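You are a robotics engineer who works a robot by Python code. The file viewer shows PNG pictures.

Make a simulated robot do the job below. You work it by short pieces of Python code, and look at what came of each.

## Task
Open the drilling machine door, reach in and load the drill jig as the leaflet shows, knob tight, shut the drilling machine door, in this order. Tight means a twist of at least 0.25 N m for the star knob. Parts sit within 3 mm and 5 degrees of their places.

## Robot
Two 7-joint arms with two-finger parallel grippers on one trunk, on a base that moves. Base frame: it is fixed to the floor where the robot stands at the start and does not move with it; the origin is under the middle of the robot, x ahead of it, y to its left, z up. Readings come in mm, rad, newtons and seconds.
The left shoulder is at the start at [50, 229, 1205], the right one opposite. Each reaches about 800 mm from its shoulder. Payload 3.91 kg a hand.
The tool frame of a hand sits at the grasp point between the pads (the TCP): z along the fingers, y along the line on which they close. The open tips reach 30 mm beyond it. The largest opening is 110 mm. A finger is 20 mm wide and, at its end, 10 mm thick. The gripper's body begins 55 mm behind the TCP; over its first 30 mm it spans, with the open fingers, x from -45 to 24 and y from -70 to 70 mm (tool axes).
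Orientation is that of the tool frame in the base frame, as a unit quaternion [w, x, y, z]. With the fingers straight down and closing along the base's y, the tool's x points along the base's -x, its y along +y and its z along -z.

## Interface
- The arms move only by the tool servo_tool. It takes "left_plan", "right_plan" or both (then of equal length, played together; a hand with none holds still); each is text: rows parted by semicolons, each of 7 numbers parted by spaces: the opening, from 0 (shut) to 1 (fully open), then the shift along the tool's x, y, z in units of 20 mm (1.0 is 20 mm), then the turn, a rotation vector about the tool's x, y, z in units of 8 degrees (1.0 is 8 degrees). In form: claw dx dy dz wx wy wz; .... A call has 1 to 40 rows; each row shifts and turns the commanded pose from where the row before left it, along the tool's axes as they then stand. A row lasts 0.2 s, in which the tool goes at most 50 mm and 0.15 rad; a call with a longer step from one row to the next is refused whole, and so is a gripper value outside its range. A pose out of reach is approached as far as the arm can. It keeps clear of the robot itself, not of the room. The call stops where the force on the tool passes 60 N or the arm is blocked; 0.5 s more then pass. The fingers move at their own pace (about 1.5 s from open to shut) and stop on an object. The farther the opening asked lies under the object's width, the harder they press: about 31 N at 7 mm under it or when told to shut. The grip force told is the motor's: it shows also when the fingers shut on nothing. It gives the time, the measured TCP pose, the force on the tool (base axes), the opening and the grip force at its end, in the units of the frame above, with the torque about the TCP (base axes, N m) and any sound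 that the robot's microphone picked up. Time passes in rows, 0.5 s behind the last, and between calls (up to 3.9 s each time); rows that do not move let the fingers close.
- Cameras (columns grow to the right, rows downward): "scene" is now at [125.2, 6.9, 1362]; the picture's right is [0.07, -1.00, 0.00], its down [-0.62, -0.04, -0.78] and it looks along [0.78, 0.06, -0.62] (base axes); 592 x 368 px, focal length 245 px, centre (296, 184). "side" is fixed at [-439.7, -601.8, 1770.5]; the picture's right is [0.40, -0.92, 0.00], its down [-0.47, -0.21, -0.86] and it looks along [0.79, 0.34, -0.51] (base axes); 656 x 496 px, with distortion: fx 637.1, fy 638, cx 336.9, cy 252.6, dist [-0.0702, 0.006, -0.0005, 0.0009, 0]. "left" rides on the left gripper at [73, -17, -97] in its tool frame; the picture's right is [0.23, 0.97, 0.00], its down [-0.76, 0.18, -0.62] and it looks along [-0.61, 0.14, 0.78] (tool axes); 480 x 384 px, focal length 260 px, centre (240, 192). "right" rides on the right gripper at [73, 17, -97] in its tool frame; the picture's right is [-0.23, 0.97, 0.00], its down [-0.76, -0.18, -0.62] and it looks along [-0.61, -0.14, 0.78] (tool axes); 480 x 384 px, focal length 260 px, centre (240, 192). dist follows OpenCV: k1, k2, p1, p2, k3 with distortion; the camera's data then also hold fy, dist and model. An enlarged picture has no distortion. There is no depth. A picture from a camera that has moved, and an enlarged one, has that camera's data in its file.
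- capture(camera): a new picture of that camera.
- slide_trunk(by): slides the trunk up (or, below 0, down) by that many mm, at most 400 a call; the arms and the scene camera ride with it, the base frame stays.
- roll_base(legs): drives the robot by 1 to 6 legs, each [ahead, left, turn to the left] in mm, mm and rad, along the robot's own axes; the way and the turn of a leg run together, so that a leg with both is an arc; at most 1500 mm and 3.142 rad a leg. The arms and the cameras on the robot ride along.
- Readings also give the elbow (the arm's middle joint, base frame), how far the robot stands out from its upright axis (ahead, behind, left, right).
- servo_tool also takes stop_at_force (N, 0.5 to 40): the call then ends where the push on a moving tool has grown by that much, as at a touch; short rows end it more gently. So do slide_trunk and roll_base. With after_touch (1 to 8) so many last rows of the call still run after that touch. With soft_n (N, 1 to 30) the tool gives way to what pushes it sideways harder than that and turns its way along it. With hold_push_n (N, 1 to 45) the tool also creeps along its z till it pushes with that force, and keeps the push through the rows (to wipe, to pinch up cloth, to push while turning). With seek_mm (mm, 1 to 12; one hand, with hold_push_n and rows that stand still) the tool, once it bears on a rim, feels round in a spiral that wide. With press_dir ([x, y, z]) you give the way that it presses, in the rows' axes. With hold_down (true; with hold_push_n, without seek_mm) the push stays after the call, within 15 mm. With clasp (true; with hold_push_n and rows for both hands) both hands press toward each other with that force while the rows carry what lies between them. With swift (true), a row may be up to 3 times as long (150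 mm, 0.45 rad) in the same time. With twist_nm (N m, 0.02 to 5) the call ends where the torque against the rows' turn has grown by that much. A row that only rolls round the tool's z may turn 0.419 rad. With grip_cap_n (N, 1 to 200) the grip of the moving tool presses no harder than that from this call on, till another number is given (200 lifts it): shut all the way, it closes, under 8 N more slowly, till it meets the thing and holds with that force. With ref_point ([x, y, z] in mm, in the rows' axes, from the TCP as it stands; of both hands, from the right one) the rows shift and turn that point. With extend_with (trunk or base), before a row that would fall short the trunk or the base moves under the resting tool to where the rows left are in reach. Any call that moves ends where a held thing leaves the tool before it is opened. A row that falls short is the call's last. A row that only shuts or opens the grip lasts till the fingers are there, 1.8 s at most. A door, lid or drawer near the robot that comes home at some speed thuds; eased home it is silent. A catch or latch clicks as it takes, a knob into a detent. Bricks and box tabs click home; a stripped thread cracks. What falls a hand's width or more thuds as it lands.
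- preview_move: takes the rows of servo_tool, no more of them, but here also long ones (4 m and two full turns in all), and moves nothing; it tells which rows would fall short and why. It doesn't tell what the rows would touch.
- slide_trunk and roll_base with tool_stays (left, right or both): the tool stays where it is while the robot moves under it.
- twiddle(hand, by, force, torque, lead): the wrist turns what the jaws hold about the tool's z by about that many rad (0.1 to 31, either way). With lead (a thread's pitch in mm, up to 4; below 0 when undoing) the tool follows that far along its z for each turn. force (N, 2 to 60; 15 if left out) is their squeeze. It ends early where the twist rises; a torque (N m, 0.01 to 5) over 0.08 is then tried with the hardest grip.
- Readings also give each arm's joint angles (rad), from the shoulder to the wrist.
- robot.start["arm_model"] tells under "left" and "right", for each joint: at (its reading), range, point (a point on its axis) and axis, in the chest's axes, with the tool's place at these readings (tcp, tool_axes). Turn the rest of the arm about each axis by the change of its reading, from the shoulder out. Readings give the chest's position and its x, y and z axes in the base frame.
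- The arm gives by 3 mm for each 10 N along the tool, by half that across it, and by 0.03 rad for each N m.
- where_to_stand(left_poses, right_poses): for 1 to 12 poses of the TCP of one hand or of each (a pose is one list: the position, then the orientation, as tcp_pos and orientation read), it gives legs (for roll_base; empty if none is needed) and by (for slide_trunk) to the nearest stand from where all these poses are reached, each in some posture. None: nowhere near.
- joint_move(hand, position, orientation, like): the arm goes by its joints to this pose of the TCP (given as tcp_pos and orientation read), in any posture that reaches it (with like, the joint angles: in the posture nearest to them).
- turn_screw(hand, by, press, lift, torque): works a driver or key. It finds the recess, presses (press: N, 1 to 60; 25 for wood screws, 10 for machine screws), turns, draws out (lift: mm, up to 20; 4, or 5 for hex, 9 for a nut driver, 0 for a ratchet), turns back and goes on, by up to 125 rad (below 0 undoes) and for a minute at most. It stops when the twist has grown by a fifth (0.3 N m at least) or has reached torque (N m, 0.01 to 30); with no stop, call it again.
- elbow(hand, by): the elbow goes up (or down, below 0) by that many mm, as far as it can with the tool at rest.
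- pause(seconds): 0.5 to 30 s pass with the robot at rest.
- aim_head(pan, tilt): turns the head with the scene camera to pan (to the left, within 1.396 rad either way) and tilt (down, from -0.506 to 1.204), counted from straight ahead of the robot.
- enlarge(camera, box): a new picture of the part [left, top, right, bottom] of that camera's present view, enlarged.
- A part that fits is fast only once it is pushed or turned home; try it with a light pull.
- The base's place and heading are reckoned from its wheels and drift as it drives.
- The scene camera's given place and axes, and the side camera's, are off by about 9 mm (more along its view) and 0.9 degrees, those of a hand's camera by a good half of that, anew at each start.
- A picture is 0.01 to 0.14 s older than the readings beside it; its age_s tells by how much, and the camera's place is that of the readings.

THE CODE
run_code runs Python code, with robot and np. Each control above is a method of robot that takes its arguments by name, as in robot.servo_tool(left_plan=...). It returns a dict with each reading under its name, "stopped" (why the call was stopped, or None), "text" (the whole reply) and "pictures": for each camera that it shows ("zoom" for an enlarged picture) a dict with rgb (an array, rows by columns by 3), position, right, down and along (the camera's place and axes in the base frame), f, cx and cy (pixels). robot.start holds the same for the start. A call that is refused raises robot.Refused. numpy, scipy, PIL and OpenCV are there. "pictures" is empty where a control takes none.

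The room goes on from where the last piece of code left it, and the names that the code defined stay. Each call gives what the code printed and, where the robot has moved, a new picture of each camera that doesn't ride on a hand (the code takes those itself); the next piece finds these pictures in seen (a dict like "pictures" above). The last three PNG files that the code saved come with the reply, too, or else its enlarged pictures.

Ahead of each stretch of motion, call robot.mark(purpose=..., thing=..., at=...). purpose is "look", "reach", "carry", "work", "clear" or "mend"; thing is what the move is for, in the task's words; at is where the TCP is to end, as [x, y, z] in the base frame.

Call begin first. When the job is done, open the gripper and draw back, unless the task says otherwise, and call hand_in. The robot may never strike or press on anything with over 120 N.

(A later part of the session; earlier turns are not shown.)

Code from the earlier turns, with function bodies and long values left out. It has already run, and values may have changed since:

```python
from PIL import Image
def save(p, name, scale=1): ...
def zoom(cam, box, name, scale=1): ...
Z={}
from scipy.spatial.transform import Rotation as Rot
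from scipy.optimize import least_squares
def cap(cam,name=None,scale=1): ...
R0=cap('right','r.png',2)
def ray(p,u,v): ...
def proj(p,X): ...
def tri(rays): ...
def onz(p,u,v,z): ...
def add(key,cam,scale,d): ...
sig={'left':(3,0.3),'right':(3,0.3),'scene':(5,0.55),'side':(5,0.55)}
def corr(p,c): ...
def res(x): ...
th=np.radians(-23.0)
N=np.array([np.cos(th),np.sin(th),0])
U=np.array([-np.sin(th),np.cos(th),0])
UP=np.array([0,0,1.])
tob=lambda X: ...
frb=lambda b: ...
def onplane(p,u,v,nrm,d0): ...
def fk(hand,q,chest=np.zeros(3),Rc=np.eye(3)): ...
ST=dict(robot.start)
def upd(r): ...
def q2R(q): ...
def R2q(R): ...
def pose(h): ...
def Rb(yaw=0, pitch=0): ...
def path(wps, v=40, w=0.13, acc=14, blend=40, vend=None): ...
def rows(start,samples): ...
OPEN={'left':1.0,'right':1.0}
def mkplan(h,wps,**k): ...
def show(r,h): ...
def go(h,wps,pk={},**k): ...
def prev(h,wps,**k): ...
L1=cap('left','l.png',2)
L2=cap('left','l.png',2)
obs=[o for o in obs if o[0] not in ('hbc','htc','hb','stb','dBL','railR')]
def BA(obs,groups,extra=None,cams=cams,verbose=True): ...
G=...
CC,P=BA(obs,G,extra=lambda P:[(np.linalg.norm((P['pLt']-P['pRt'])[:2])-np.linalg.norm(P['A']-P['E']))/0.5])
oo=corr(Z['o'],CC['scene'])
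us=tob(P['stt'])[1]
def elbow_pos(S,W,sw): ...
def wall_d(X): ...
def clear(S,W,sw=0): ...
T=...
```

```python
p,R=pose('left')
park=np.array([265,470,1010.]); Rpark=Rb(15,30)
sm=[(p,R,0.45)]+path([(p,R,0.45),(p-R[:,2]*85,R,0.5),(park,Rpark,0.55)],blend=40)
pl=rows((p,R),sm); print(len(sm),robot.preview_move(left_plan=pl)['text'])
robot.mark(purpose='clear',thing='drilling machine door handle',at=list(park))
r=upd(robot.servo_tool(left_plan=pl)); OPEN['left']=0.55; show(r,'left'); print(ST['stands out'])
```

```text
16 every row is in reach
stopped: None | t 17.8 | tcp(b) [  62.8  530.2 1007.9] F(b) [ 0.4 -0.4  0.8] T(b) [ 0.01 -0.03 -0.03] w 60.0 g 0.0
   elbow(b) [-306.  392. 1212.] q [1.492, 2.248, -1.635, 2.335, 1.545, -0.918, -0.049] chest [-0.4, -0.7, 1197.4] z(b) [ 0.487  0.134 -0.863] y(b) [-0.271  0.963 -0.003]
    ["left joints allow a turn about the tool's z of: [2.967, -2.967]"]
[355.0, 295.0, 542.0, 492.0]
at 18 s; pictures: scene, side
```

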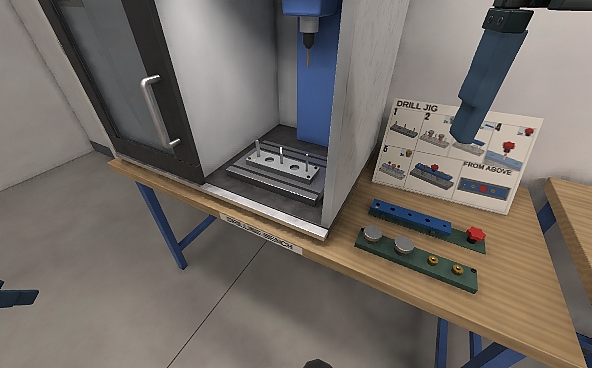

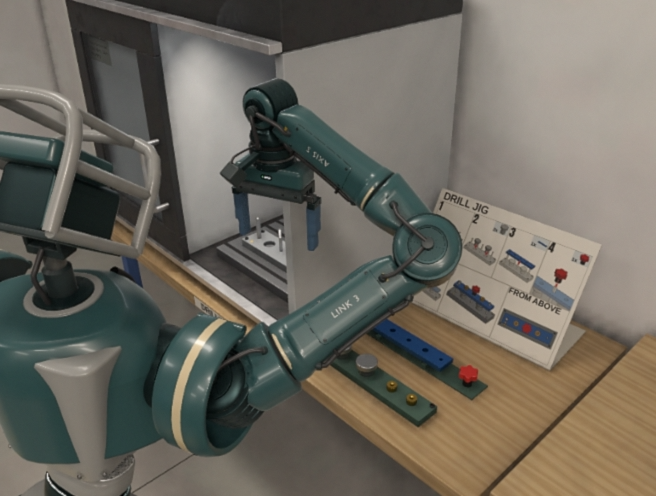

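```python
from scipy.ndimage import map_coordinates, gaussian_filter
from PIL import ImageDraw
def relcam(p,h):
    t,R=pose(h); return R.T@(p['position']-t), R.T@np.array([p['right'],p['down'],p['along']]).T
print(relcam(L1,'left')[0])
R1=cap('right'); print(pose('right')[0],relcam(R1,'right'))
def hires(cam,X,base,mm=None,px=None):
    c=corr(base,CC[cam]); uv=proj(c,X); H,W=base['rgb'].shape[:2]
    if px is None: px=max(W/6,base['f']*mm/((X-c['position'])@c['along']))
    w=px/2; h=w*H/W
    u=np.clip(uv[0],w,W-w); v=np.clip(uv[1],h,H-h)
    return robot.enlarge(camera=cam,box=[float(u-w),float(v-h),float(u+w),float(v+h)])['pictures']['zoom']
def projN(p,X):
    d=X-p['position']; z=d@p['along']
    return np.stack([p['cx']+p['f']*(d@p['right'])/z,p['cy']+p['f']*(d@p['down'])/z],-1)
def raysN(p,uv):
    d=p['along']+np.outer((uv[:,0]-p['cx'])/p['f'],p['right'])+np.outer((uv[:,1]-p['cy'])/p['f'],p['down'])
    return d
def onzN(p,uv,z):
    d=raysN(p,uv); return p['position']+d*((z-p['position'][2])/d[:,2])[:,None]
def fitcirc(p,C,r,search=2.0,sign=0,arc=(0,360),it=3,chan=None,fixr=False,n=72):
    # edge of a level circle; sign +1: brighter outside, -1: darker outside; arc in degrees from the bench's n towards u
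    img=p['rgb'].astype(float); img=np.stack([gaussian_filter(img[...,k],1.0) for k in range(3)],-1)
    if chan is not None: img=(img@np.array(chan,float))[...,None]
    C=np.array(C,float); a=np.radians(np.linspace(arc[0],arc[1],n,endpoint=False))
    dirs=np.outer(np.cos(a),N)+np.outer(np.sin(a),U)
    for k in range(it):
        s=np.linspace(-search,search,61)
        X=C+dirs[:,None,:]*(r+s)[None,:,None]; uv=projN(p,X)
        val=np.stack([map_coordinates(img[...,c],[uv[...,1]-.5,uv[...,0]-.5],order=1,mode='nearest') for c in range(img.shape[2])],-1)
        gr=np.gradient(val,axis=1)
        g=np.linalg.norm(gr,axis=-1) if sign==0 else sign*gr.mean(-1)
        i=np.argmax(g[:,1:-1],1)+1; j=np.arange(n)
        off=np.clip((g[j,i-1]-g[j,i+1])/(2*(g[j,i-1]-2*g[j,i]+g[j,i+1])-1e-9),-1,1)
        rr=r+s[i]+off*(s[1]-s[0]); E=C+dirs*rr[:,None]; uvE=projN(p,E)
        ok=(uvE[:,0]>2)&(uvE[:,1]>2)&(uvE[:,0]<img.shape[1]-2)&(uvE[:,1]<img.shape[0]-2)&(g[j,i]>0.25*np.median(g[j,i]))
        f=lambda x: np.linalg.norm(E[ok,:2]-x[:2],axis=1)-(r if fixr else x[2])
        o=least_squares(f,[C[0],C[1],r],loss='cauchy',f_scale=0.15)
        C[:2]=o.x[:2]; r=r if fixr else o.x[2]; search=max(search*0.55,0.6)
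    e=f(o.x); good=np.abs(e)<0.35
    return dict(C=C,r=r,uv=uvE[ok][good],rms=float(np.std(e[good])),n=int(good.sum()))
def draw(p,name,fits=(),pts=(),scale=2):
    im=Image.fromarray(p['rgb']).resize((int(p['rgb'].shape[1]*scale),int(p['rgb'].shape[0]*scale)),Image.LANCZOS); d=ImageDraw.Draw(im)
    for f in fits:
        for u,v in f['uv']*scale: d.ellipse([u-1,v-1,u+1,v+1],fill=(0,255,0))
    for X in pts:
        u,v=proj(p,X)*scale; d.line([u-6,v,u+6,v],fill=(255,0,255)); d.line([u,v-6,u,v+6],fill=(255,0,255))
    if name: im.save(name)
    return im
VA={}
for k,X in dict(k=(P['k1']+P['k2'])/2,b=(P['b1']+P['b2'])/2,pl=P['B'],pr=P['D']).items(): VA[k]=hires('right',X,R1,px=80)
c=corr(VA['k'],CC['right'])
fs=[fitcirc(c,P[k],22,search=3,arc=(-100,100)) for k in('k1','k2')]
for f in fs: print(tob(f['C']),f['r'],f['rms'],f['n'])
draw(c,'z1.png',fs)
c=corr(VA['pl'],CC['right'])
fs=[fitcirc(c,P[k],r_,search=2,sign=1) for k,r_ in(('A',5.5),('B',6),('C',4.5))]
for f in fs: print(tob(f['C']),f['r'],f['rms'],f['n'])
draw(c,'z2.png',fs)
```

```text
[-171.404 -358.081  -13.798]
[ 309.2 -168.6 1292.9] (array([ 73.135,  17.751, -98.765]), array([[-0.228, -0.762, -0.607],
       [ 0.974, -0.178, -0.142],
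       [ 0.   , -0.623,  0.782]]))
[590.621  76.294 854.652] 23.521906332227356 0.1687269239655545 59
[590.759  -3.162 854.653] 23.436319597854247 0.14383036851512415 53
[730.2    91.157 833.466] 6.1816544016321995 0.11911944283321849 70
[730.261  46.528 833.456] 7.064627220922249 0.14567918002465713 70
[730.317  -3.116 833.554] 5.545011860674532 0.1330401188652993 69
at 18 s; pictures: z1.png, z2.png
```

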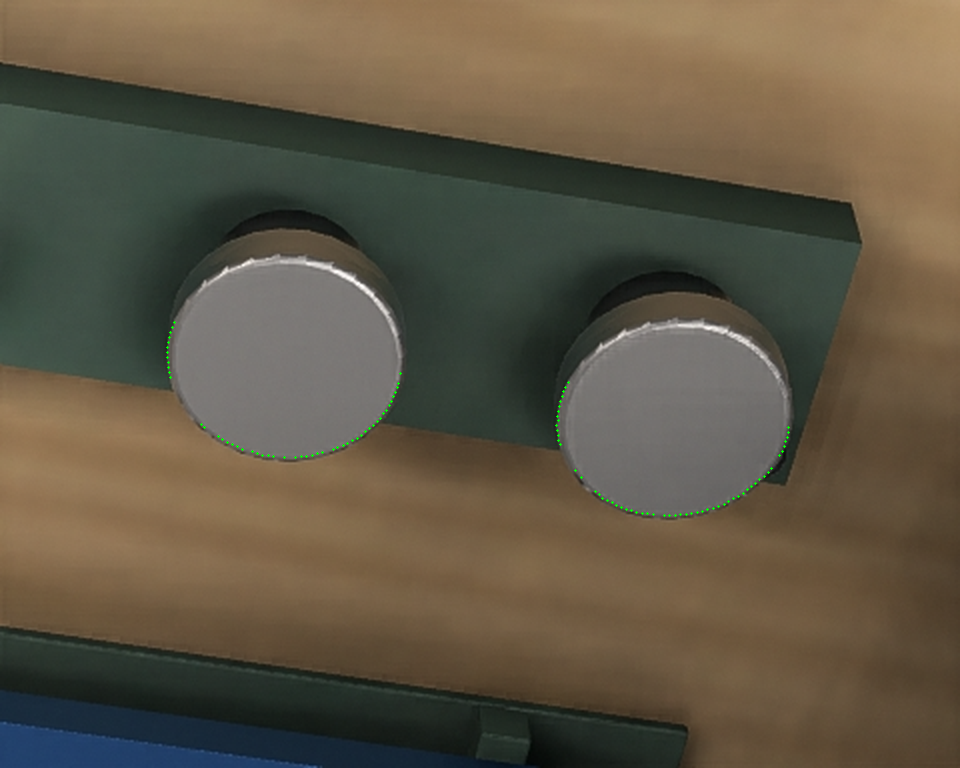

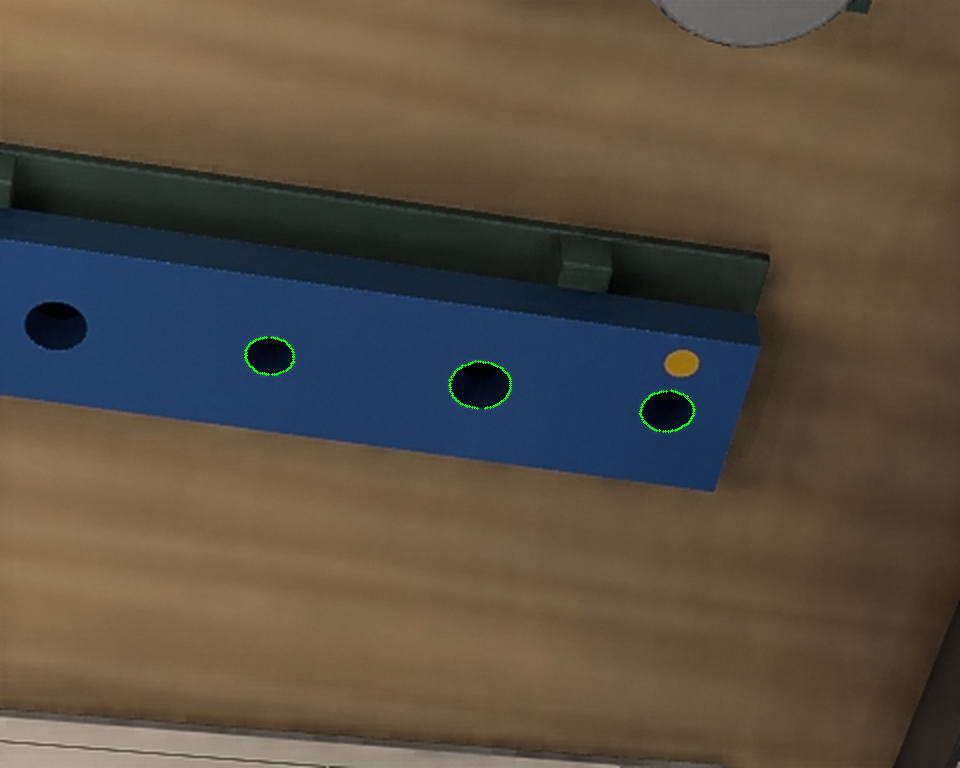

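```python
CIRC=[]  # (name, picture, edge pixels, view id)
def keep(name,p,f,vid): CIRC.append((name,p,f['uv'],vid))
for key,lst in (('pl',(('A',6.2),('B',7.1),('C',5.5))),('pr',(('C',5.5),('D',7.1),('E',4.5)))):
    c=corr(VA[key],CC['right'])
    for k,r_ in lst:
        f=fitcirc(c,P[k],r_,search=2,sign=1); keep(k,VA[key],f,'far'); print(k,tob(f['C']),round(f['r'],2),f['n'])
c=corr(VA['pl'],CC['right']); f=fitcirc(c,P['dot'],4,search=1.5,sign=-1,chan=(1,0,0)); keep('dot',VA['pl'],f,'far'); print(tob(f['C']),f['r'])
Rg=Rb(-90,0)
k2=frb([590.6,-3.5,854.5])
robot.mark(purpose='reach',thing='first blank',at=list(k2+UP*12))
r=go('right',[(k2+UP*85,Rg,0.66)])
R2=cap('right','r.png',2); print(relcam(R2,'right'))
```

```text
A [730.2    91.155 833.466] 6.18 70
B [730.261  46.528 833.456] 7.06 70
C [730.317  -3.116 833.554] 5.55 69
C [730.333  -3.105 833.554] 5.53 69
D [730.476 -52.747 833.448] 7.05 71
E [730.614 -97.513 833.417] 4.15 68
[715.586  91.273 833.428] 3.989020382302579
stopped: None | t 22.2 | tcp(b) [592.4  -4.2 939.1] F(b) [-0.3  0.2  0.2] T(b) [-0.05 -0.02 -0.01] w 72.3 g 0.1
   elbow(b) [ 441. -244. 1231.] q [1.703, 0.628, -2.033, 1.365, -1.377, 1.22, -0.489] chest [-0.2, -0.1, 1203.9] z(b) [ 0.001  0.002 -1.   ] y(b) [ 1.    -0.004  0.001]
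    ["right joints allow a turn about the tool's z of: [3.665, -2.443]"]
   rows 18 miss [ 1.8 -0.7 -0.4]
(array([ 73.265,  16.475, -98.06 ]), array([[-0.225, -0.761, -0.608],
       [ 0.974, -0.177, -0.14 ],
       [-0.001, -0.624,  0.781]]))
at 22 s; pictures: scene, side, r.png
```

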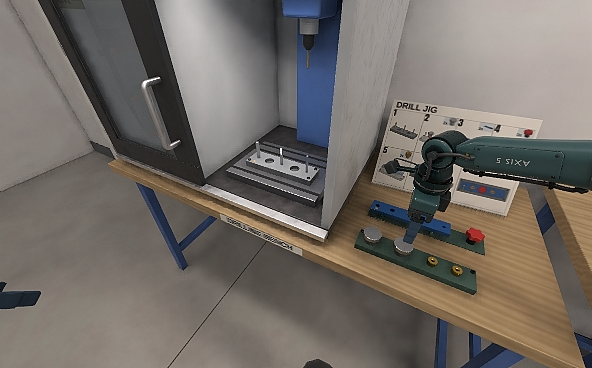

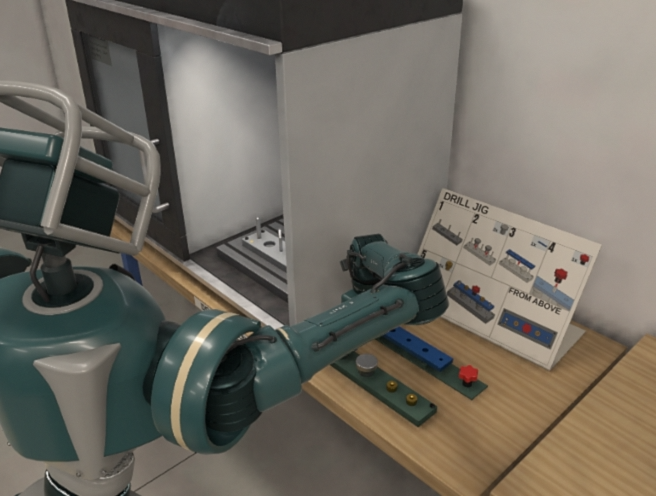

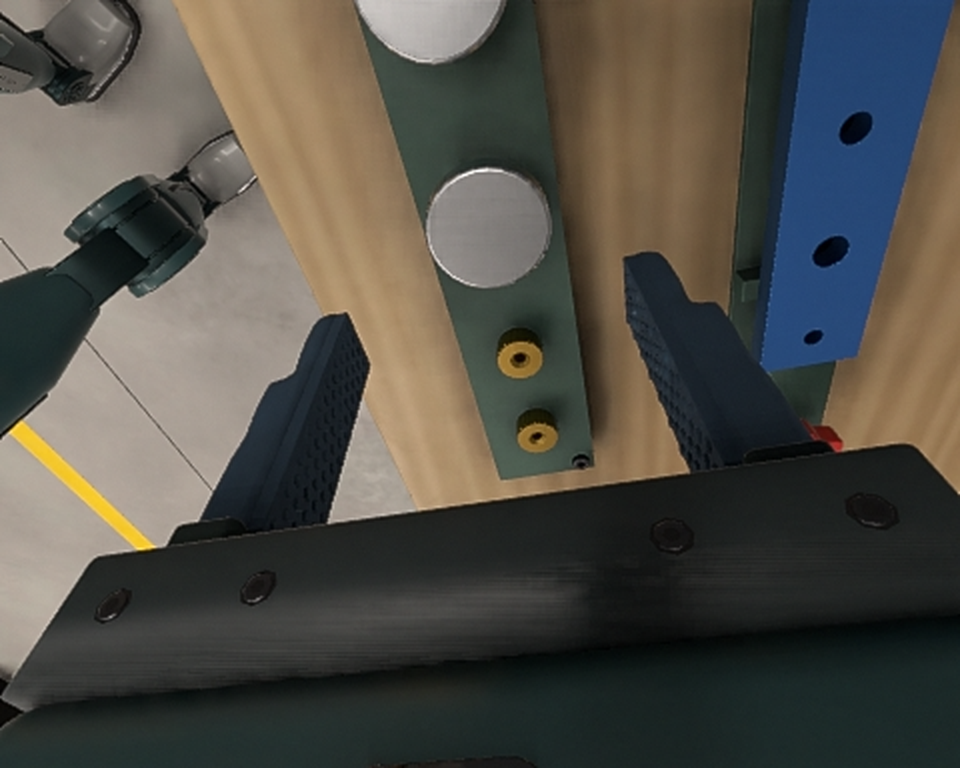

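```python
VB={}
for k,X,px in (('k2',P['k2'],100),('b',(P['b1']+P['b2'])/2,100),('C',P['C'],80),('DE',(P['D']+P['E'])/2,90)): VB[k]=hires('right',X,R2,px=px)
ims=[]
c=corr(VB['k2'],CC['right']); f=fitcirc(c,P['k2'],23.5,search=4,arc=(150,390)); print('k2',tob(f['C']),f['r'],f['n']); ims.append(draw(c,None,[f],scale=1))
c=corr(VB['b'],CC['right']); fs=[fitcirc(c,P[k],11,search=3,chan=(1,0,0),sign=-1) for k in('b1','b2')]; ims.append(draw(c,None,fs,scale=1))
for f in fs: print(tob(f['C']),f['r'],f['n'])
for key,lst in (('C',(('C',5.5),)),('DE',(('D',7.1),('E',4.2)))):
    c=corr(VB[key],CC['right']); fs=[]
    for k,r_ in lst:
        f=fitcirc(c,P[k],r_,search=3,sign=1,it=4); fs.append(f); keep(k,VB[key],f,'k2pre'); print(k,tob(f['C']),round(f['r'],2),f['n'])
    ims.append(draw(c,None,fs,scale=1))
def sheet(ims,name,cols=2):
    w,h=ims[0].size; rws=(len(ims)+cols-1)//cols; S=Image.new('RGB',(w*cols,h*rws))
    for i,im in enumerate(ims): S.paste(im,((i%cols)*w,(i//cols)*h))
    S.save(name)
sheet(ims,'z1.png')
t,R=pose('right'); w=ST['right_width']
FT={}
for nm,sg,box in (('z2.png',-1,[130,145,210,209]),('z3.png',1,[290,115,370,179])):
    z=robot.enlarge(camera='right',box=box)['pictures']['zoom']; FT[sg]=z
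    draw(corr(z,CC['right']),nm,pts=[t+R@np.array([x,sg*(w/2+y),zz]) for x,y,zz in((10,0,30),(-10,0,30),(10,10,30),(10,0,10),(-10,0,10))])
FTpose=(t,R,w)
```

```text
k2 [594.486  -6.339 854.653] 23.299324754433428 65
[594.124 -81.171 835.443] 10.907585269150788 71
[ 594.174 -135.572  835.442] 10.894494590543196 72
C [732.463  -6.302 833.554] 5.68 72
D [732.435 -55.669 833.448] 7.12 72
E [ 732.371 -100.035  833.417] 4.26 72
at 22 s; pictures: z1.png, z2.png, z3.png
```

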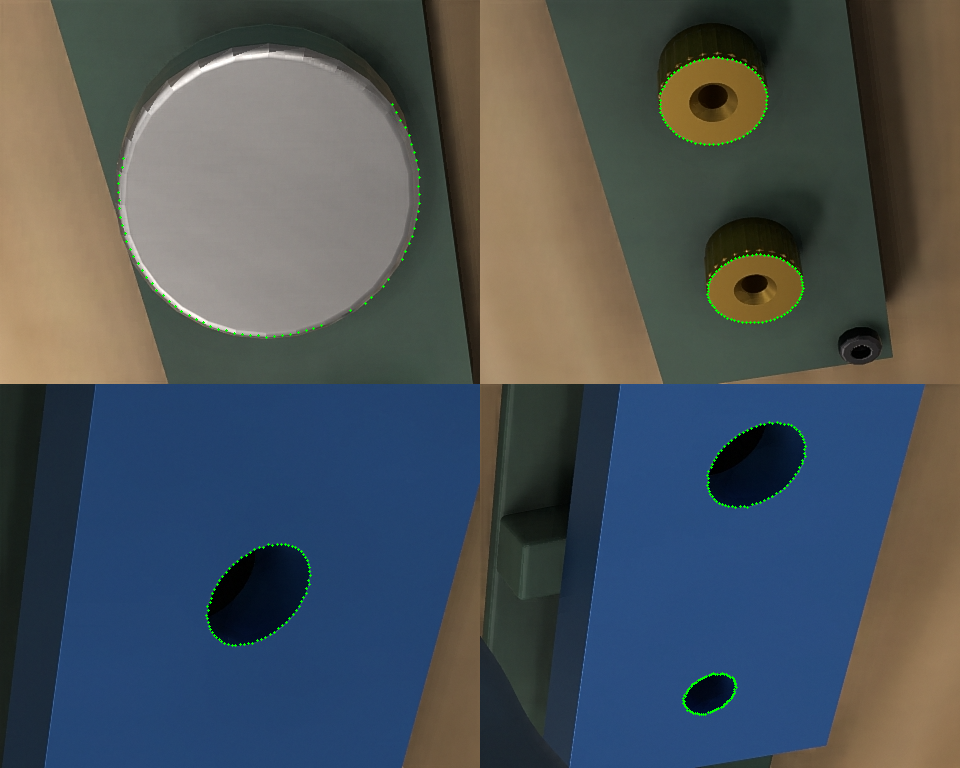

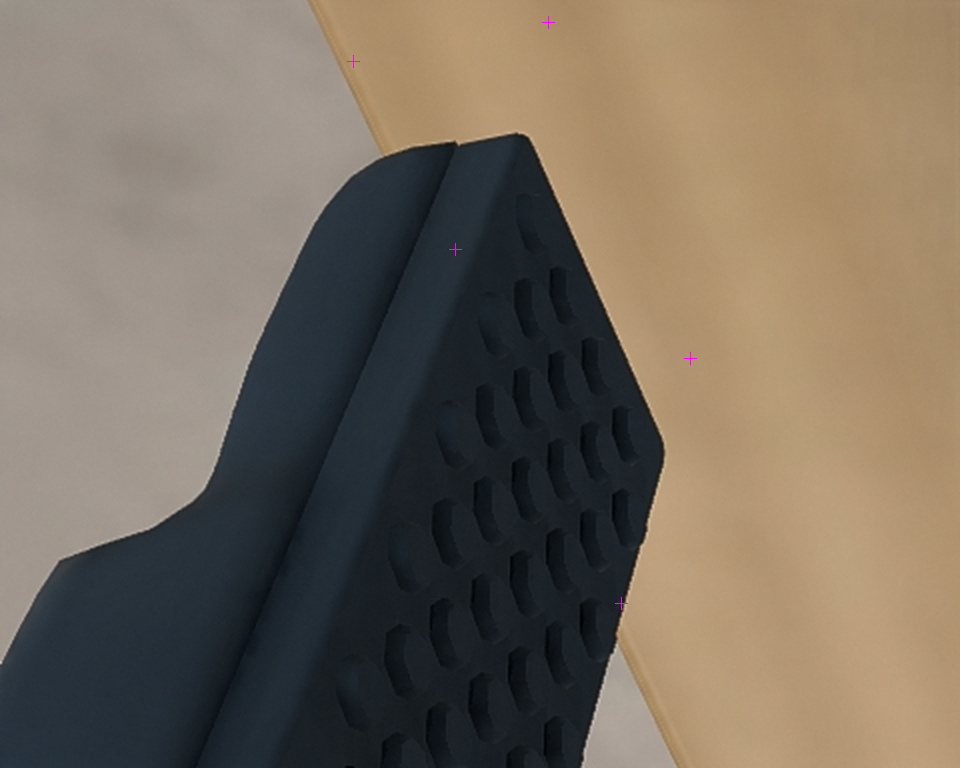

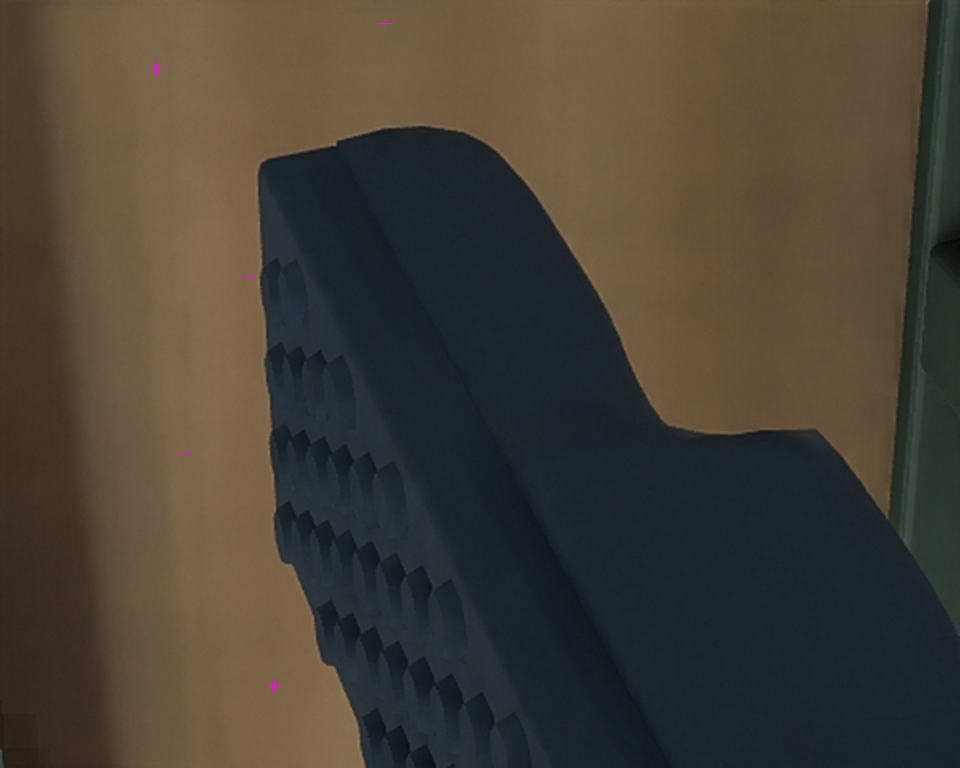

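```python
c=corr(VB['b'],CC['right'])
for k in('b1','b2'): keep(k,VB['b'],fitcirc(c,P[k],11,search=4,chan=(1,0,0),sign=-1,it=4),'k2pre')
c=corr(VA['b'],CC['right'])
for k in('b1','b2'):
    f=fitcirc(c,P[k],11,search=2,chan=(1,0,0),sign=-1,it=4); keep(k,VA['b'],f,'far'); print(f['r'],f['n'])
keep('k2',VB['k2'],fitcirc(corr(VB['k2'],CC['right']),frb([594.5,-6.3,854.6]),23.4,search=1.2,arc=(170,370)),'k2pre')
c=corr(VA['k'],CC['right'])
for k in('k1','k2'): keep(k,VA['k'],fitcirc(c,P[k],23.5,search=1.5,arc=(-80,100)),'far')
FING=[(FT[-1],-1,1,525/2,128/2),(FT[-1],-1,-1,667/2,450/2),(FT[1],1,1,259/2,160/2),(FT[1],1,-1,279/2,555/2)]
def shiftv(p,d):
    q=dict(p); Rr=Rot.from_rotvec(d[3:]/1000).as_matrix()
    q['position']=p['position']+d[:3]
    for k in('right','down','along'): q[k]=Rr@p[k]
    return q
def calib(CIRC,init,groups,usef=True,zsig=4,c0=None,verbose=True,extra=None):
    names=sorted(set(c[0] for c in CIRC)); vids=sorted(set(c[3] for c in CIRC)); nv=len(vids)
    def un(x): return x[:6],x[6:9],{v:x[9+6*i:15+6*i] for i,v in enumerate(vids)},{n:x[9+6*nv+4*i:13+6*nv+4*i] for i,n in enumerate(names)}
    def res(x):
        c,fg,dv,Q=un(x); r=[]
        for n,p,uv,v in CIRC:
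            q=shiftv(corr(p,c),dv[v]); E=onzN(q,uv,Q[n][2])
            r.append((np.linalg.norm(E[:,:2]-Q[n][:2],axis=1)-Q[n][3])/(0.07*np.sqrt(len(uv)/6)*max(1,np.linalg.norm(Q[n][:3]-q['position'])/250)))
        if usef:
            t,R,w=FTpose
            for p,sg,sx,u,v in FING:
                q=shiftv(corr(p,c),np.r_[fsh,0,0,0]); r.append((proj(q,t+R@np.array([sx*fg[0],sg*(w/2+fg[1]),fg[2]]))-[u,v])/5)
        r.append([(fg[0]-10)/0.7,fg[1]/1.0,(fg[2]-30)/zsig]); r.append(c[:3]/3); r.append(c[3:]/0.3)
        for v in vids: r.append(dv[v][:3]/0.4); r.append(dv[v][3:]/1.0)
        for g in groups:
            g=[n for n in g if n in Q]; m=np.mean([Q[n][2] for n in g]); r.append([(Q[n][2]-m)/0.1 for n in g])
        if extra: r.append(extra(Q))
        return np.concatenate([np.ravel(a) for a in r])
    x0=np.concatenate([np.zeros(6) if c0 is None else c0,[10,0,28],np.zeros(6*nv)]+[init[n] for n in names])
    s=least_squares(res,x0); c,fg,dv,Q=un(s.x)
    sd=np.sqrt(np.diag(np.linalg.pinv(s.jac.T@s.jac)))
    if verbose:
        print('cost',round(2*s.cost,1),'cam',c,'sd',sd[:6],'finger',fg)
        for v in vids: print('  ',v,dv[v])
        for i,n in enumerate(names): print('  ',n,tob(Q[n][:3]).round(2),round(Q[n][3],2),sd[9+6*nv+4*i:12+6*nv+4*i].round(1))
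    return c,Q,dv
fsh=np.zeros(3)
RAD=dict(A=6.2,B=7.1,C=5.5,D=7.1,E=4.2,dot=4,b1=11,b2=11,k1=23.4,k2=23.4)
init={n:np.r_[P[n],RAD[n]] for n in RAD}
GR=(['A','B','C','D','E','dot'],['b1','b2'],['k1','k2'])
for uf,zs in((False,4),(True,6),(True,0.5)): cR,Q,dv=calib(CIRC,init,GR,usef=uf,zsig=zs)
```

```text
10.980850025043017 69
11.001621403386084 66
cost 105.7 cam [-2.353 -1.501 -1.199 -0.136 -0.062  0.089] sd [1.157 2.035 2.433 0.078 0.186 0.23 ] finger [10. -0. 30.]
   far [-0.011 -0.031 -0.015 -0.032  0.029  0.387]
   k2pre [ 0.011  0.031  0.015 -0.111  0.03  -0.456]
   A [733.28  88.46 827.98] 6.21 [1.1 1.6 3.2]
   B [732.75  43.54 827.98] 7.1 [1.1 1.6 3.2]
   C [732.09  -6.28 827.98] 5.7 [1.  1.5 3.2]
   D [731.65 -56.17 827.98] 7.2 [1.  1.4 3.2]
   E [ 731.24 -101.11  827.99] 4.3 [1.1 1.4 3.2]
   b1 [591.86 -79.74 830.7 ] 10.97 [0.7 0.8 3.1]
   b2 [ 591.35 -134.65  830.68] 10.98 [0.7 0.8 3.1]
   dot [718.51  88.67 827.98] 4.01 [1.1 1.6 3.2]
   k1 [593.35  74.96 847.73] 23.76 [1.  1.1 3.2]
   k2 [592.69  -5.28 847.73] 23.64 [0.7 0.9 3.2]
cost 120.2 cam [-1.681 -1.662 -0.922 -0.128 -0.064 -0.043] sd [0.426 1.76  2.232 0.076 0.122 0.164] finger [ 9.964  1.848 28.708]
   far [-0.007 -0.256  0.001 -0.373  0.09  -0.133]
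   k2pre [ 0.007  0.256 -0.001 -0.093 -0.221 -0.434]
   A [733.79  88.65 826.84] 6.22 [0.8 1.1 2.9]
   B [733.38  43.68 826.84] 7.11 [0.8 1.1 2.9]
   C [732.91  -6.16 826.82] 5.72 [0.8 1.  2.9]
   D [732.53 -56.17 826.85] 7.21 [0.9 0.9 2.9]
   E [ 732.19 -101.2   826.87] 4.31 [0.9 0.9 2.8]
   b1 [592.4  -79.94 829.89] 10.99 [0.6 0.6 2.8]
   b2 [ 592.   -134.92  829.87] 11.0 [0.6 0.6 2.8]
   dot [719.01  88.84 826.84] 4.01 [0.8 1.1 2.9]
   k1 [593.62  74.94 846.77] 23.77 [0.6 0.8 2.8]
   k2 [593.1   -5.42 846.77] 23.72 [0.5 0.7 2.8]
cost 120.4 cam [-1.706 -2.412 -0.196 -0.133 -0.055 -0.053] sd [0.423 0.451 1.504 0.075 0.121 0.163] finger [ 9.978  1.909 29.962]
   far [ 0.006 -0.251  0.013 -0.376  0.034 -0.09 ]
   k2pre [-0.006  0.251 -0.013 -0.067 -0.225 -0.464]
   A [733.81  88.79 825.76] 6.22 [0.8 1.1 1.4]
   B [733.41  43.82 825.76] 7.12 [0.8 1.  1.4]
   C [732.95  -6.04 825.74] 5.72 [0.8 0.9 1.4]
   D [732.57 -56.05 825.76] 7.21 [0.8 0.9 1.4]
   E [ 732.24 -101.1   825.78] 4.31 [0.9 0.9 1.4]
   b1 [592.43 -79.86 828.79] 10.99 [0.6 0.6 1.2]
   b2 [ 592.03 -134.87  828.78] 11.0 [0.6 0.6 1.3]
   dot [719.02  88.98 825.76] 4.01 [0.8 1.1 1.4]
   k1 [593.61  75.04 845.67] 23.78 [0.6 0.8 1.2]
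   k2 [593.11  -5.33 845.67] 23.72 [0.5 0.7 1.2]
at 22 s; pictures: none, as the robot has not moved
```

```python
CC['right']=cR
for n in Q: P[n]=Q[n][:3].copy(); RAD[n]=Q[n][3]
def grab(h,wps,close=0.0,pk=dict(v=25,acc=10),**k):
    p,R=pose(h); sm=path([(p,R,OPEN[h])]+wps,**pk); sm.append((wps[-1][0],wps[-1][1],close))
    r=upd(robot.servo_tool(**{h+'_plan':rows((p,R),sm)},**k)); OPEN[h]=close; show(r,h)
    print('   miss',(tob(pose(h)[0]-wps[-1][0])).round(1)); return r
gp=P['k2']+UP*13
r=grab('right',[(gp+UP*40,Rg,0.62),(gp,Rg,0.58)])
R3=cap('right','r.png',2); G3=pose('right')
```

```text
stopped: None | t 24.8 | tcp(b) [593.2  -4.  861.4] F(b) [ 0.5 -0.5  0.4] T(b) [-0.    0.01  0.01] w 47.2 g 30.7
   elbow(b) [ 443. -230. 1187.] q [1.541, 0.574, -2.047, 1.255, -1.429, 1.096, -0.524] chest [-0.2, -0.1, 1203.9] z(b) [-0.002  0.001 -1.   ] y(b) [ 1.     0.004 -0.002]
    ["right joints allow a turn about the tool's z of: [3.665, -2.443]"]
   miss [0.1 1.3 2.7]
at 25 s; pictures: scene, side, r.png
```

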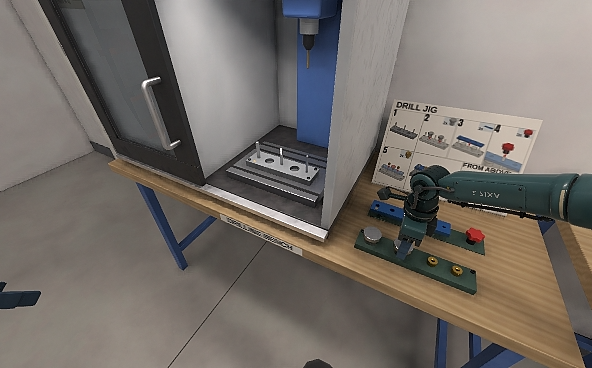

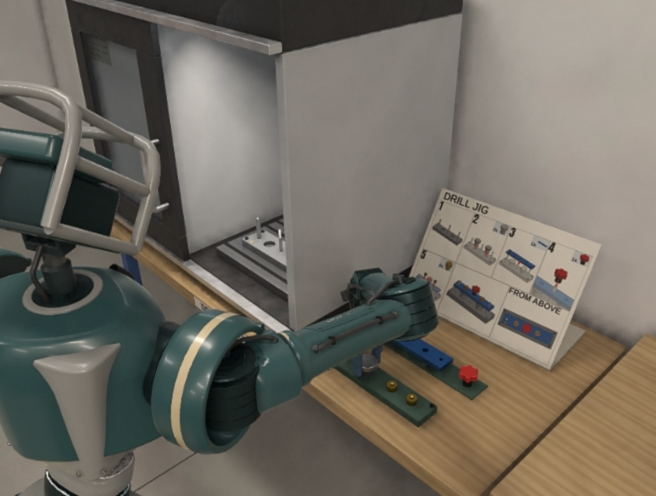

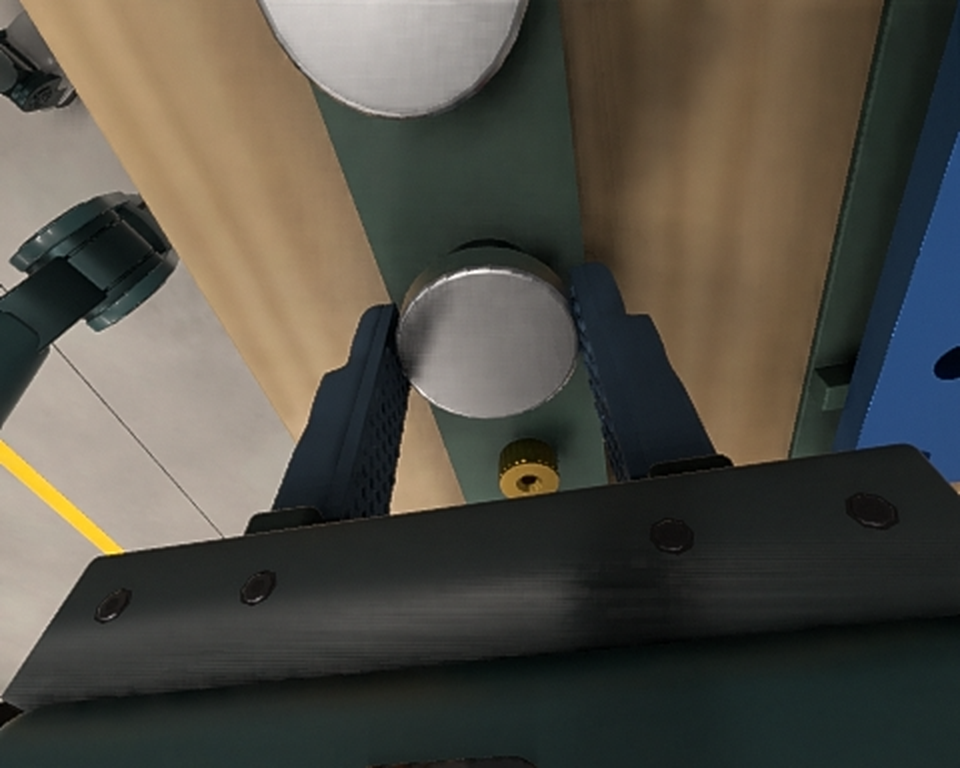

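```python
print(relcam(R3,'right'))
for p in (R0,R1,R2,R3): print(tob(p['position']).round(2))
z=hires('right',P['k2'],R3,px=130); c=corr(z,CC['right'])
f=fitcirc(c,P['k2'],23.7,search=2,arc=(200,340)); print(tob(f['C']),f['r'],f['n'])
f2=fitcirc(c,P['k2'],23.7,search=2,arc=(200,340),fixr=True); print(tob(f2['C']),f2['r'],f2['n'])
draw(c,'z1.png',[f],pts=[P['k2']+U*24-UP*h for h in (0,5,10,15)]+[P['k2']+U*15-UP*h for h in (25,30,35)])
K2grip=z
tq,Rq,pts,_=fk('right',ST['right_joint angles'],np.array(ST['chest position']),np.array(ST['chest axes']).T); print(tob(tq))
```

```text
(array([ 72.856,  17.914, -97.749]), array([[-0.226, -0.762, -0.607],
       [ 0.974, -0.177, -0.141],
       [ 0.   , -0.624,  0.782]]))
[ 276.29  -46.65 1391.6 ]
[ 276.29  -46.65 1391.7 ]
[ 609.11   68.87 1037.3 ]
[610.99  68.8  959.2 ]
[594.17   -6.012 845.666] 23.89623149095484 70
[594.148  -6.251 845.666] 23.7 70
[592.473  -3.508 862.053]
at 25 s; pictures: z1.png
```

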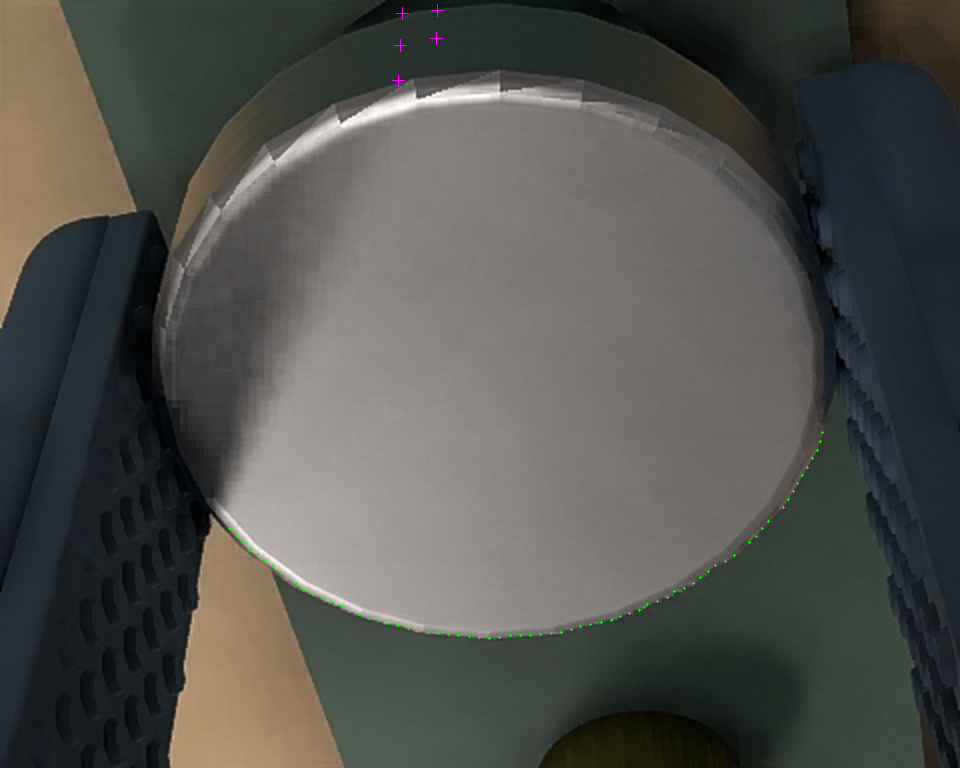

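```python
def camM(p): return np.array([p['right'],p['down'],p['along']]).T
def incam(p,X): c=corr(p,CC['right']); return camM(c).T@(X-c['position'])
def fromcam(p,x): c=corr(p,CC['right']); return c['position']+camM(c)@x
HELD=incam(R3,frb([594.15,-6.1,845.67])); HELDax=camM(corr(R3,CC['right'])).T@UP
def base():
    x,y,h=ST['robot x, y, heading']; return np.array([x,y,0.]),h
def leg_to(n,u,head=th):
    b,h=base(); d=Rot.from_rotvec(UP*-h).as_matrix()@(frb([n,u,0])-b); t=head-h
    d=Rot.from_rotvec(UP*(-t/2)).as_matrix()@d/np.sinc(t/2/np.pi)
    return [float(d[0]),float(d[1]),float(t)]
def drive(n,u,head=th):
    lg=leg_to(n,u,head); r=upd(robot.roll_base(legs=[lg])); b,h=base()
    print('leg',np.round(lg,3),'base(b)',tob(b).round(1),'heading off',round(np.degrees(h-th),2),ST['stands out']); show(r,'right'); return r
robot.mark(purpose='carry',thing='first blank',at=list(frb([704,473,942])))
p,R=pose('right')
tr=np.array([335,-180,1030.]); Rtr=Rb(-67,0)
r=go('right',[(p+UP*60,R,0.0),(tr,Rtr,0.0)],pk=dict(v=40,acc=10,blend=30))
r=drive(98,619)
```

```text
stopped: None | t 27.7 | tcp(b) [ 377.1  -34.3 1028.7] F(b) [ 1.  -0.  -2.7] T(b) [ 0.02 -0.   -0.02] w 47.2 g 31.1
   elbow(b) [ 402. -325. 1284.] q [2.0, 0.888, -1.99, 2.29, -1.421, 1.342, -0.237] chest [-0.3, 0.2, 1204.8] z(b) [ 0.004 -0.002 -1.   ] y(b) [0.923 0.386 0.003]
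    ["right joints allow a turn about the tool's z of: [3.316, -2.793]"]
   rows 12 miss [-1.6  0.5 -1.3]
leg [222.654 589.455  -0.406] base(b) [ 94.  617.7   0. ] heading off 0.31 [390.0, 295.0, 543.0, 526.0]
stopped: None | t 33.5 | tcp(b) [ 427.9  437.6 1028.3] F(b) [ 1.2 -0.3 -2.9] T(b) [-0.01 -0.01  0.  ] w 47.2 g 30.7
   elbow(b) [ 340.  159. 1285.] q [1.998, 0.89, -1.99, 2.29, -1.422, 1.342, -0.248] chest [326.6, 529.8, 1204.4] z(b) [ 0.002 -0.001 -1.   ] y(b) [1.    0.01  0.002]
at 33 s; pictures: scene, side
```

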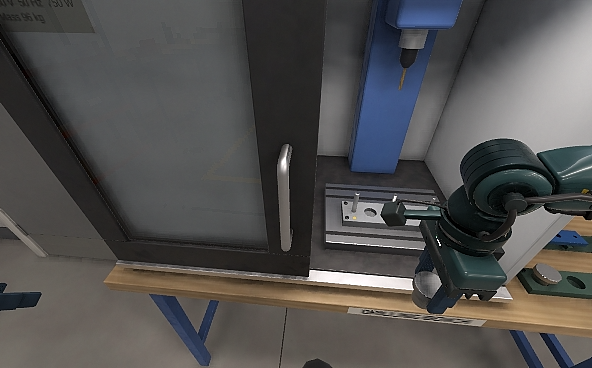

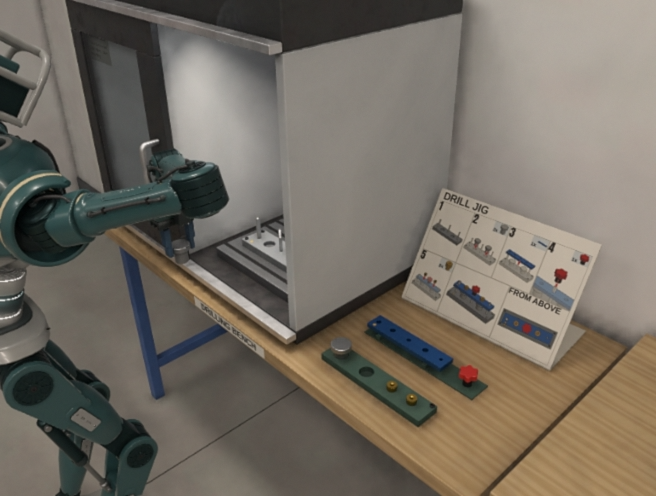

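```python
anch={n:P[n].copy() for n in('A','B','C','D','E','dot','b1','b2')}
CC2,P2=BA(obs,G,extra=lambda P:[(np.linalg.norm((P['pLt']-P['pRt'])[:2])-190)/0.5]+[x for n in anch for x in (P[n]-anch[n])/0.5])
print(CC2)
for n in ('h1','h2','pLt','stt','pRt','jdot','jFL','jFR','knob','k1','tFL','tFLb','pFL','pBR'): print(n,tob(P2[n]).round(1))
for n in P2:
    if n not in Q: P[n]=P2[n]
for c in('scene','side','left'): CC[c]=CC2[c]
S1=cap('scene')
z=zoom('scene',[320,170,420,240],'z1.png',2)
draw(corr(z,CC['scene']),'z1.png',pts=[P[n] for n in('h1','pLt','stt','jdot','jFL','TFL')]); Z['p']=z
```

```text
rms 0.6677663237107179
{'left': array([-6.429, -4.467, -4.796, -0.12 ,  0.305,  0.375]), 'right': array([-1.834,  0.893, -1.852,  0.109, -0.066, -0.31 ]), 'scene': array([ 1.431,  2.845, -4.218,  0.221, -0.591, -0.556]), 'side': array([-1.805,  2.85 , -9.219, -0.555, -0.103,  0.497])}
h1 [707.1 473.8 891.9]
h2 [707.  373.6 892. ]
pLt [707.  518.6 954.9]
stt [707.9 424.5 958.6]
pRt [706.4 328.5 955. ]
jdot [681.9 519.6 891.9]
jFL [669.9 548.5 891.9]
jFR [668.5 298.9 891.9]
knob [ 733.  -175.   837.2]
k1 [590.7  73.8 848.8]
tFL [562.7 109.1 816.1]
tFLb [563.6 108.9 798.7]
pFL [710.6 105.9 825.8]
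pBR [ 755.  -117.9  825.8]
at 33 s; pictures: z1.png
```

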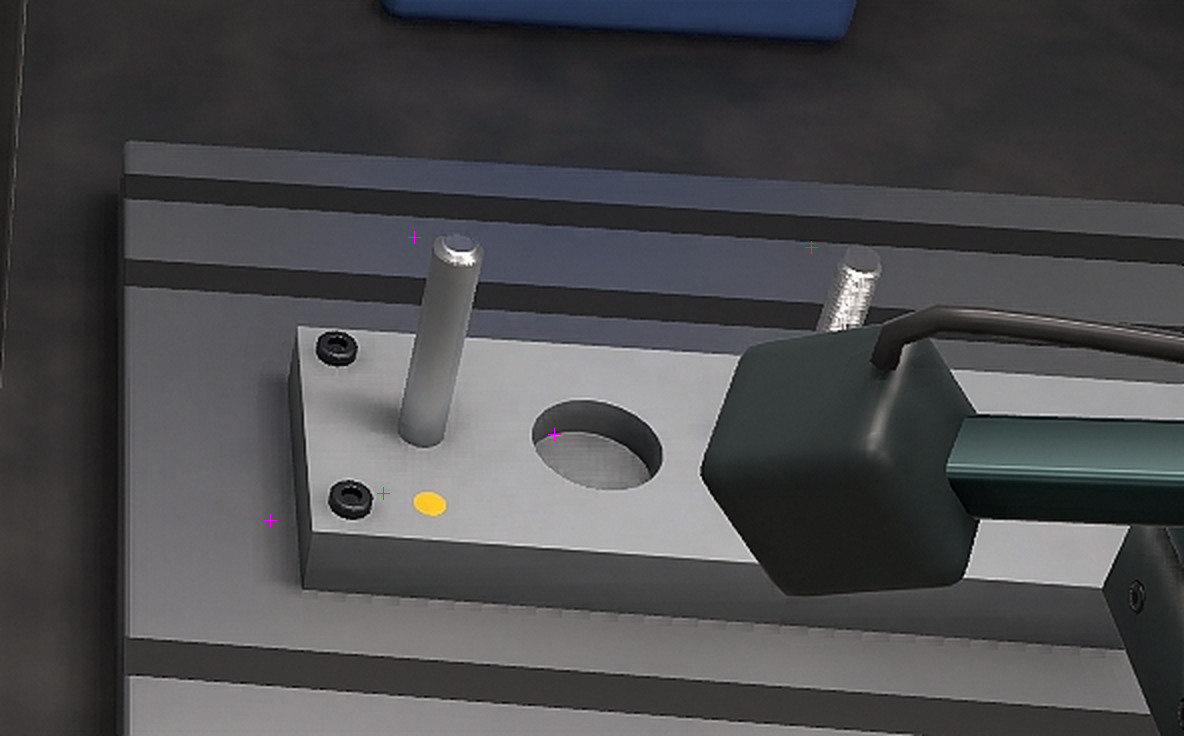

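```python
c=corr(Z['p'],CC['scene'])
h1e=onz(c,597/2,445/2,891.9); off=h1e-P['h1']; print(tob(h1e),tob(off))
JN=('h1','h2','pLt','stt','pRt','jdot')
J={n:P[n]+off for n in JN}
r=go('right',[(h1e-N*35+UP*120,Rg,0.0)],pk=dict(v=40,acc=10))
R4=cap('right'); draw(corr(R4,CC['right']),'r.png',pts=list(J.values())+[fromcam(R4,HELD)])
```

```text
[704.244 463.526 891.9  ] [ -2.87  -10.319   0.011]
stopped: None | t 35.9 | tcp(b) [ 668.7  463.6 1013.1] F(b) [-0.4 -0.6 -3.5] T(b) [0.02 0.04 0.01] w 47.2 g 30.7
   elbow(b) [ 431.  284. 1250.] q [1.745, 0.408, -1.899, 1.176, -1.323, 1.398, -0.846] chest [327.8, 531.3, 1205.8] z(b) [ 0.002 -0.001 -1.   ] y(b) [ 1.    -0.002  0.002]
    ["right joints allow a turn about the tool's z of: [4.014, -2.094]"]
   rows 10 miss [-0.5  0.1  1.2]
at 36 s; pictures: scene, side, r.png
```

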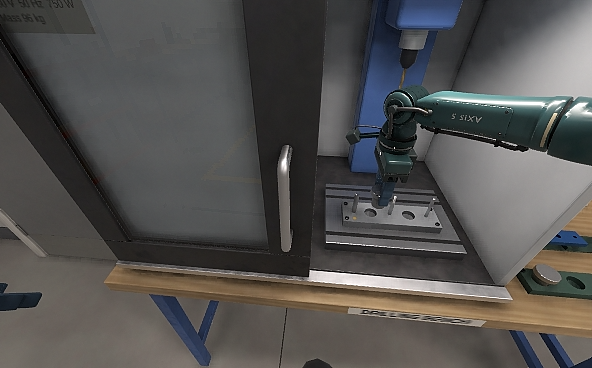

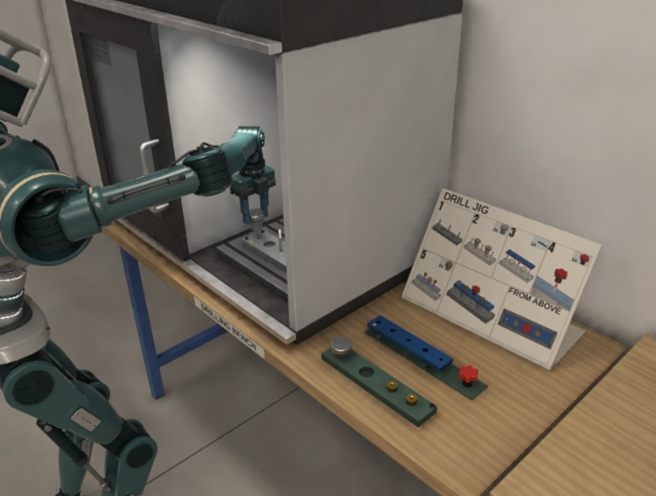

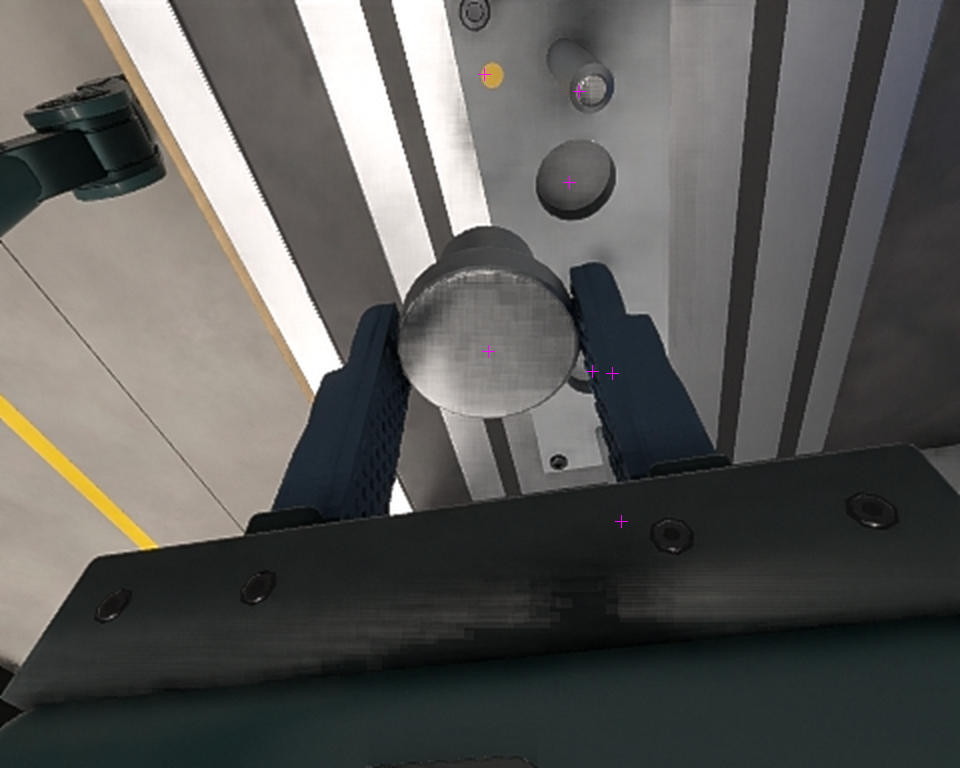

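```python
VC={}
VC['h1']=hires('right',J['h1'],R4,px=80); VC['dot']=hires('right',(J['jdot']+J['pLt'])/2,R4,px=90)
VC['held']=robot.enlarge(camera='right',box=[170,105,320,225])['pictures']['zoom']
VC['far']=robot.enlarge(camera='right',box=[250,180,330,244])['pictures']['zoom']
c=corr(VC['h1'],CC['right']); f=fitcirc(c,J['h1']+N*2.5,16,search=2.5,sign=1,it=4); print('h1',tob(f['C']),f['r'],f['n']); keep('h1',VC['h1'],f,'j1'); ims=[draw(c,None,[f],scale=1.3)]
c=corr(VC['dot'],CC['right']); f=fitcirc(c,J['jdot']+N*2.5,4,search=2.5,sign=1,chan=(0,0,1),it=4); print('dot',tob(f['C']),f['r'],f['n']); keep('jdot',VC['dot'],f,'j1'); ims.append(draw(c,None,[f],scale=1.3))
c=corr(VC['held'],CC['right']); X=fromcam(R4,HELD); f=fitcirc(c,X,23.8,search=1.5,arc=(215,325),fixr=True); print('held',tob(X),tob(f['C']),f['r'],f['n'])
ax=camM(c)@HELDax; print(tob(ax))
ims.append(draw(c,None,[f],scale=1.3)); ims.append(draw(corr(VC['far'],CC['right']),None,scale=1.3))
sheet(ims,'z1.png')
Z['q']=zoom('scene',[335,175,450,245],'z2.png',2)
Z['q2']=zoom('side',[230,195,290,255],'z3.png',1.3)
```

```text
h1 [706.884 463.172 891.9  ] 16.389337848232785 72
dot [681.664 508.195 891.925] 3.8212626487889527 72
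held [668.606 462.288 998.759] [668.823 462.417 998.759] 23.8 55
[-0.003  0.003  1.   ]
at 36 s; pictures: z1.png, z2.png, z3.png
```

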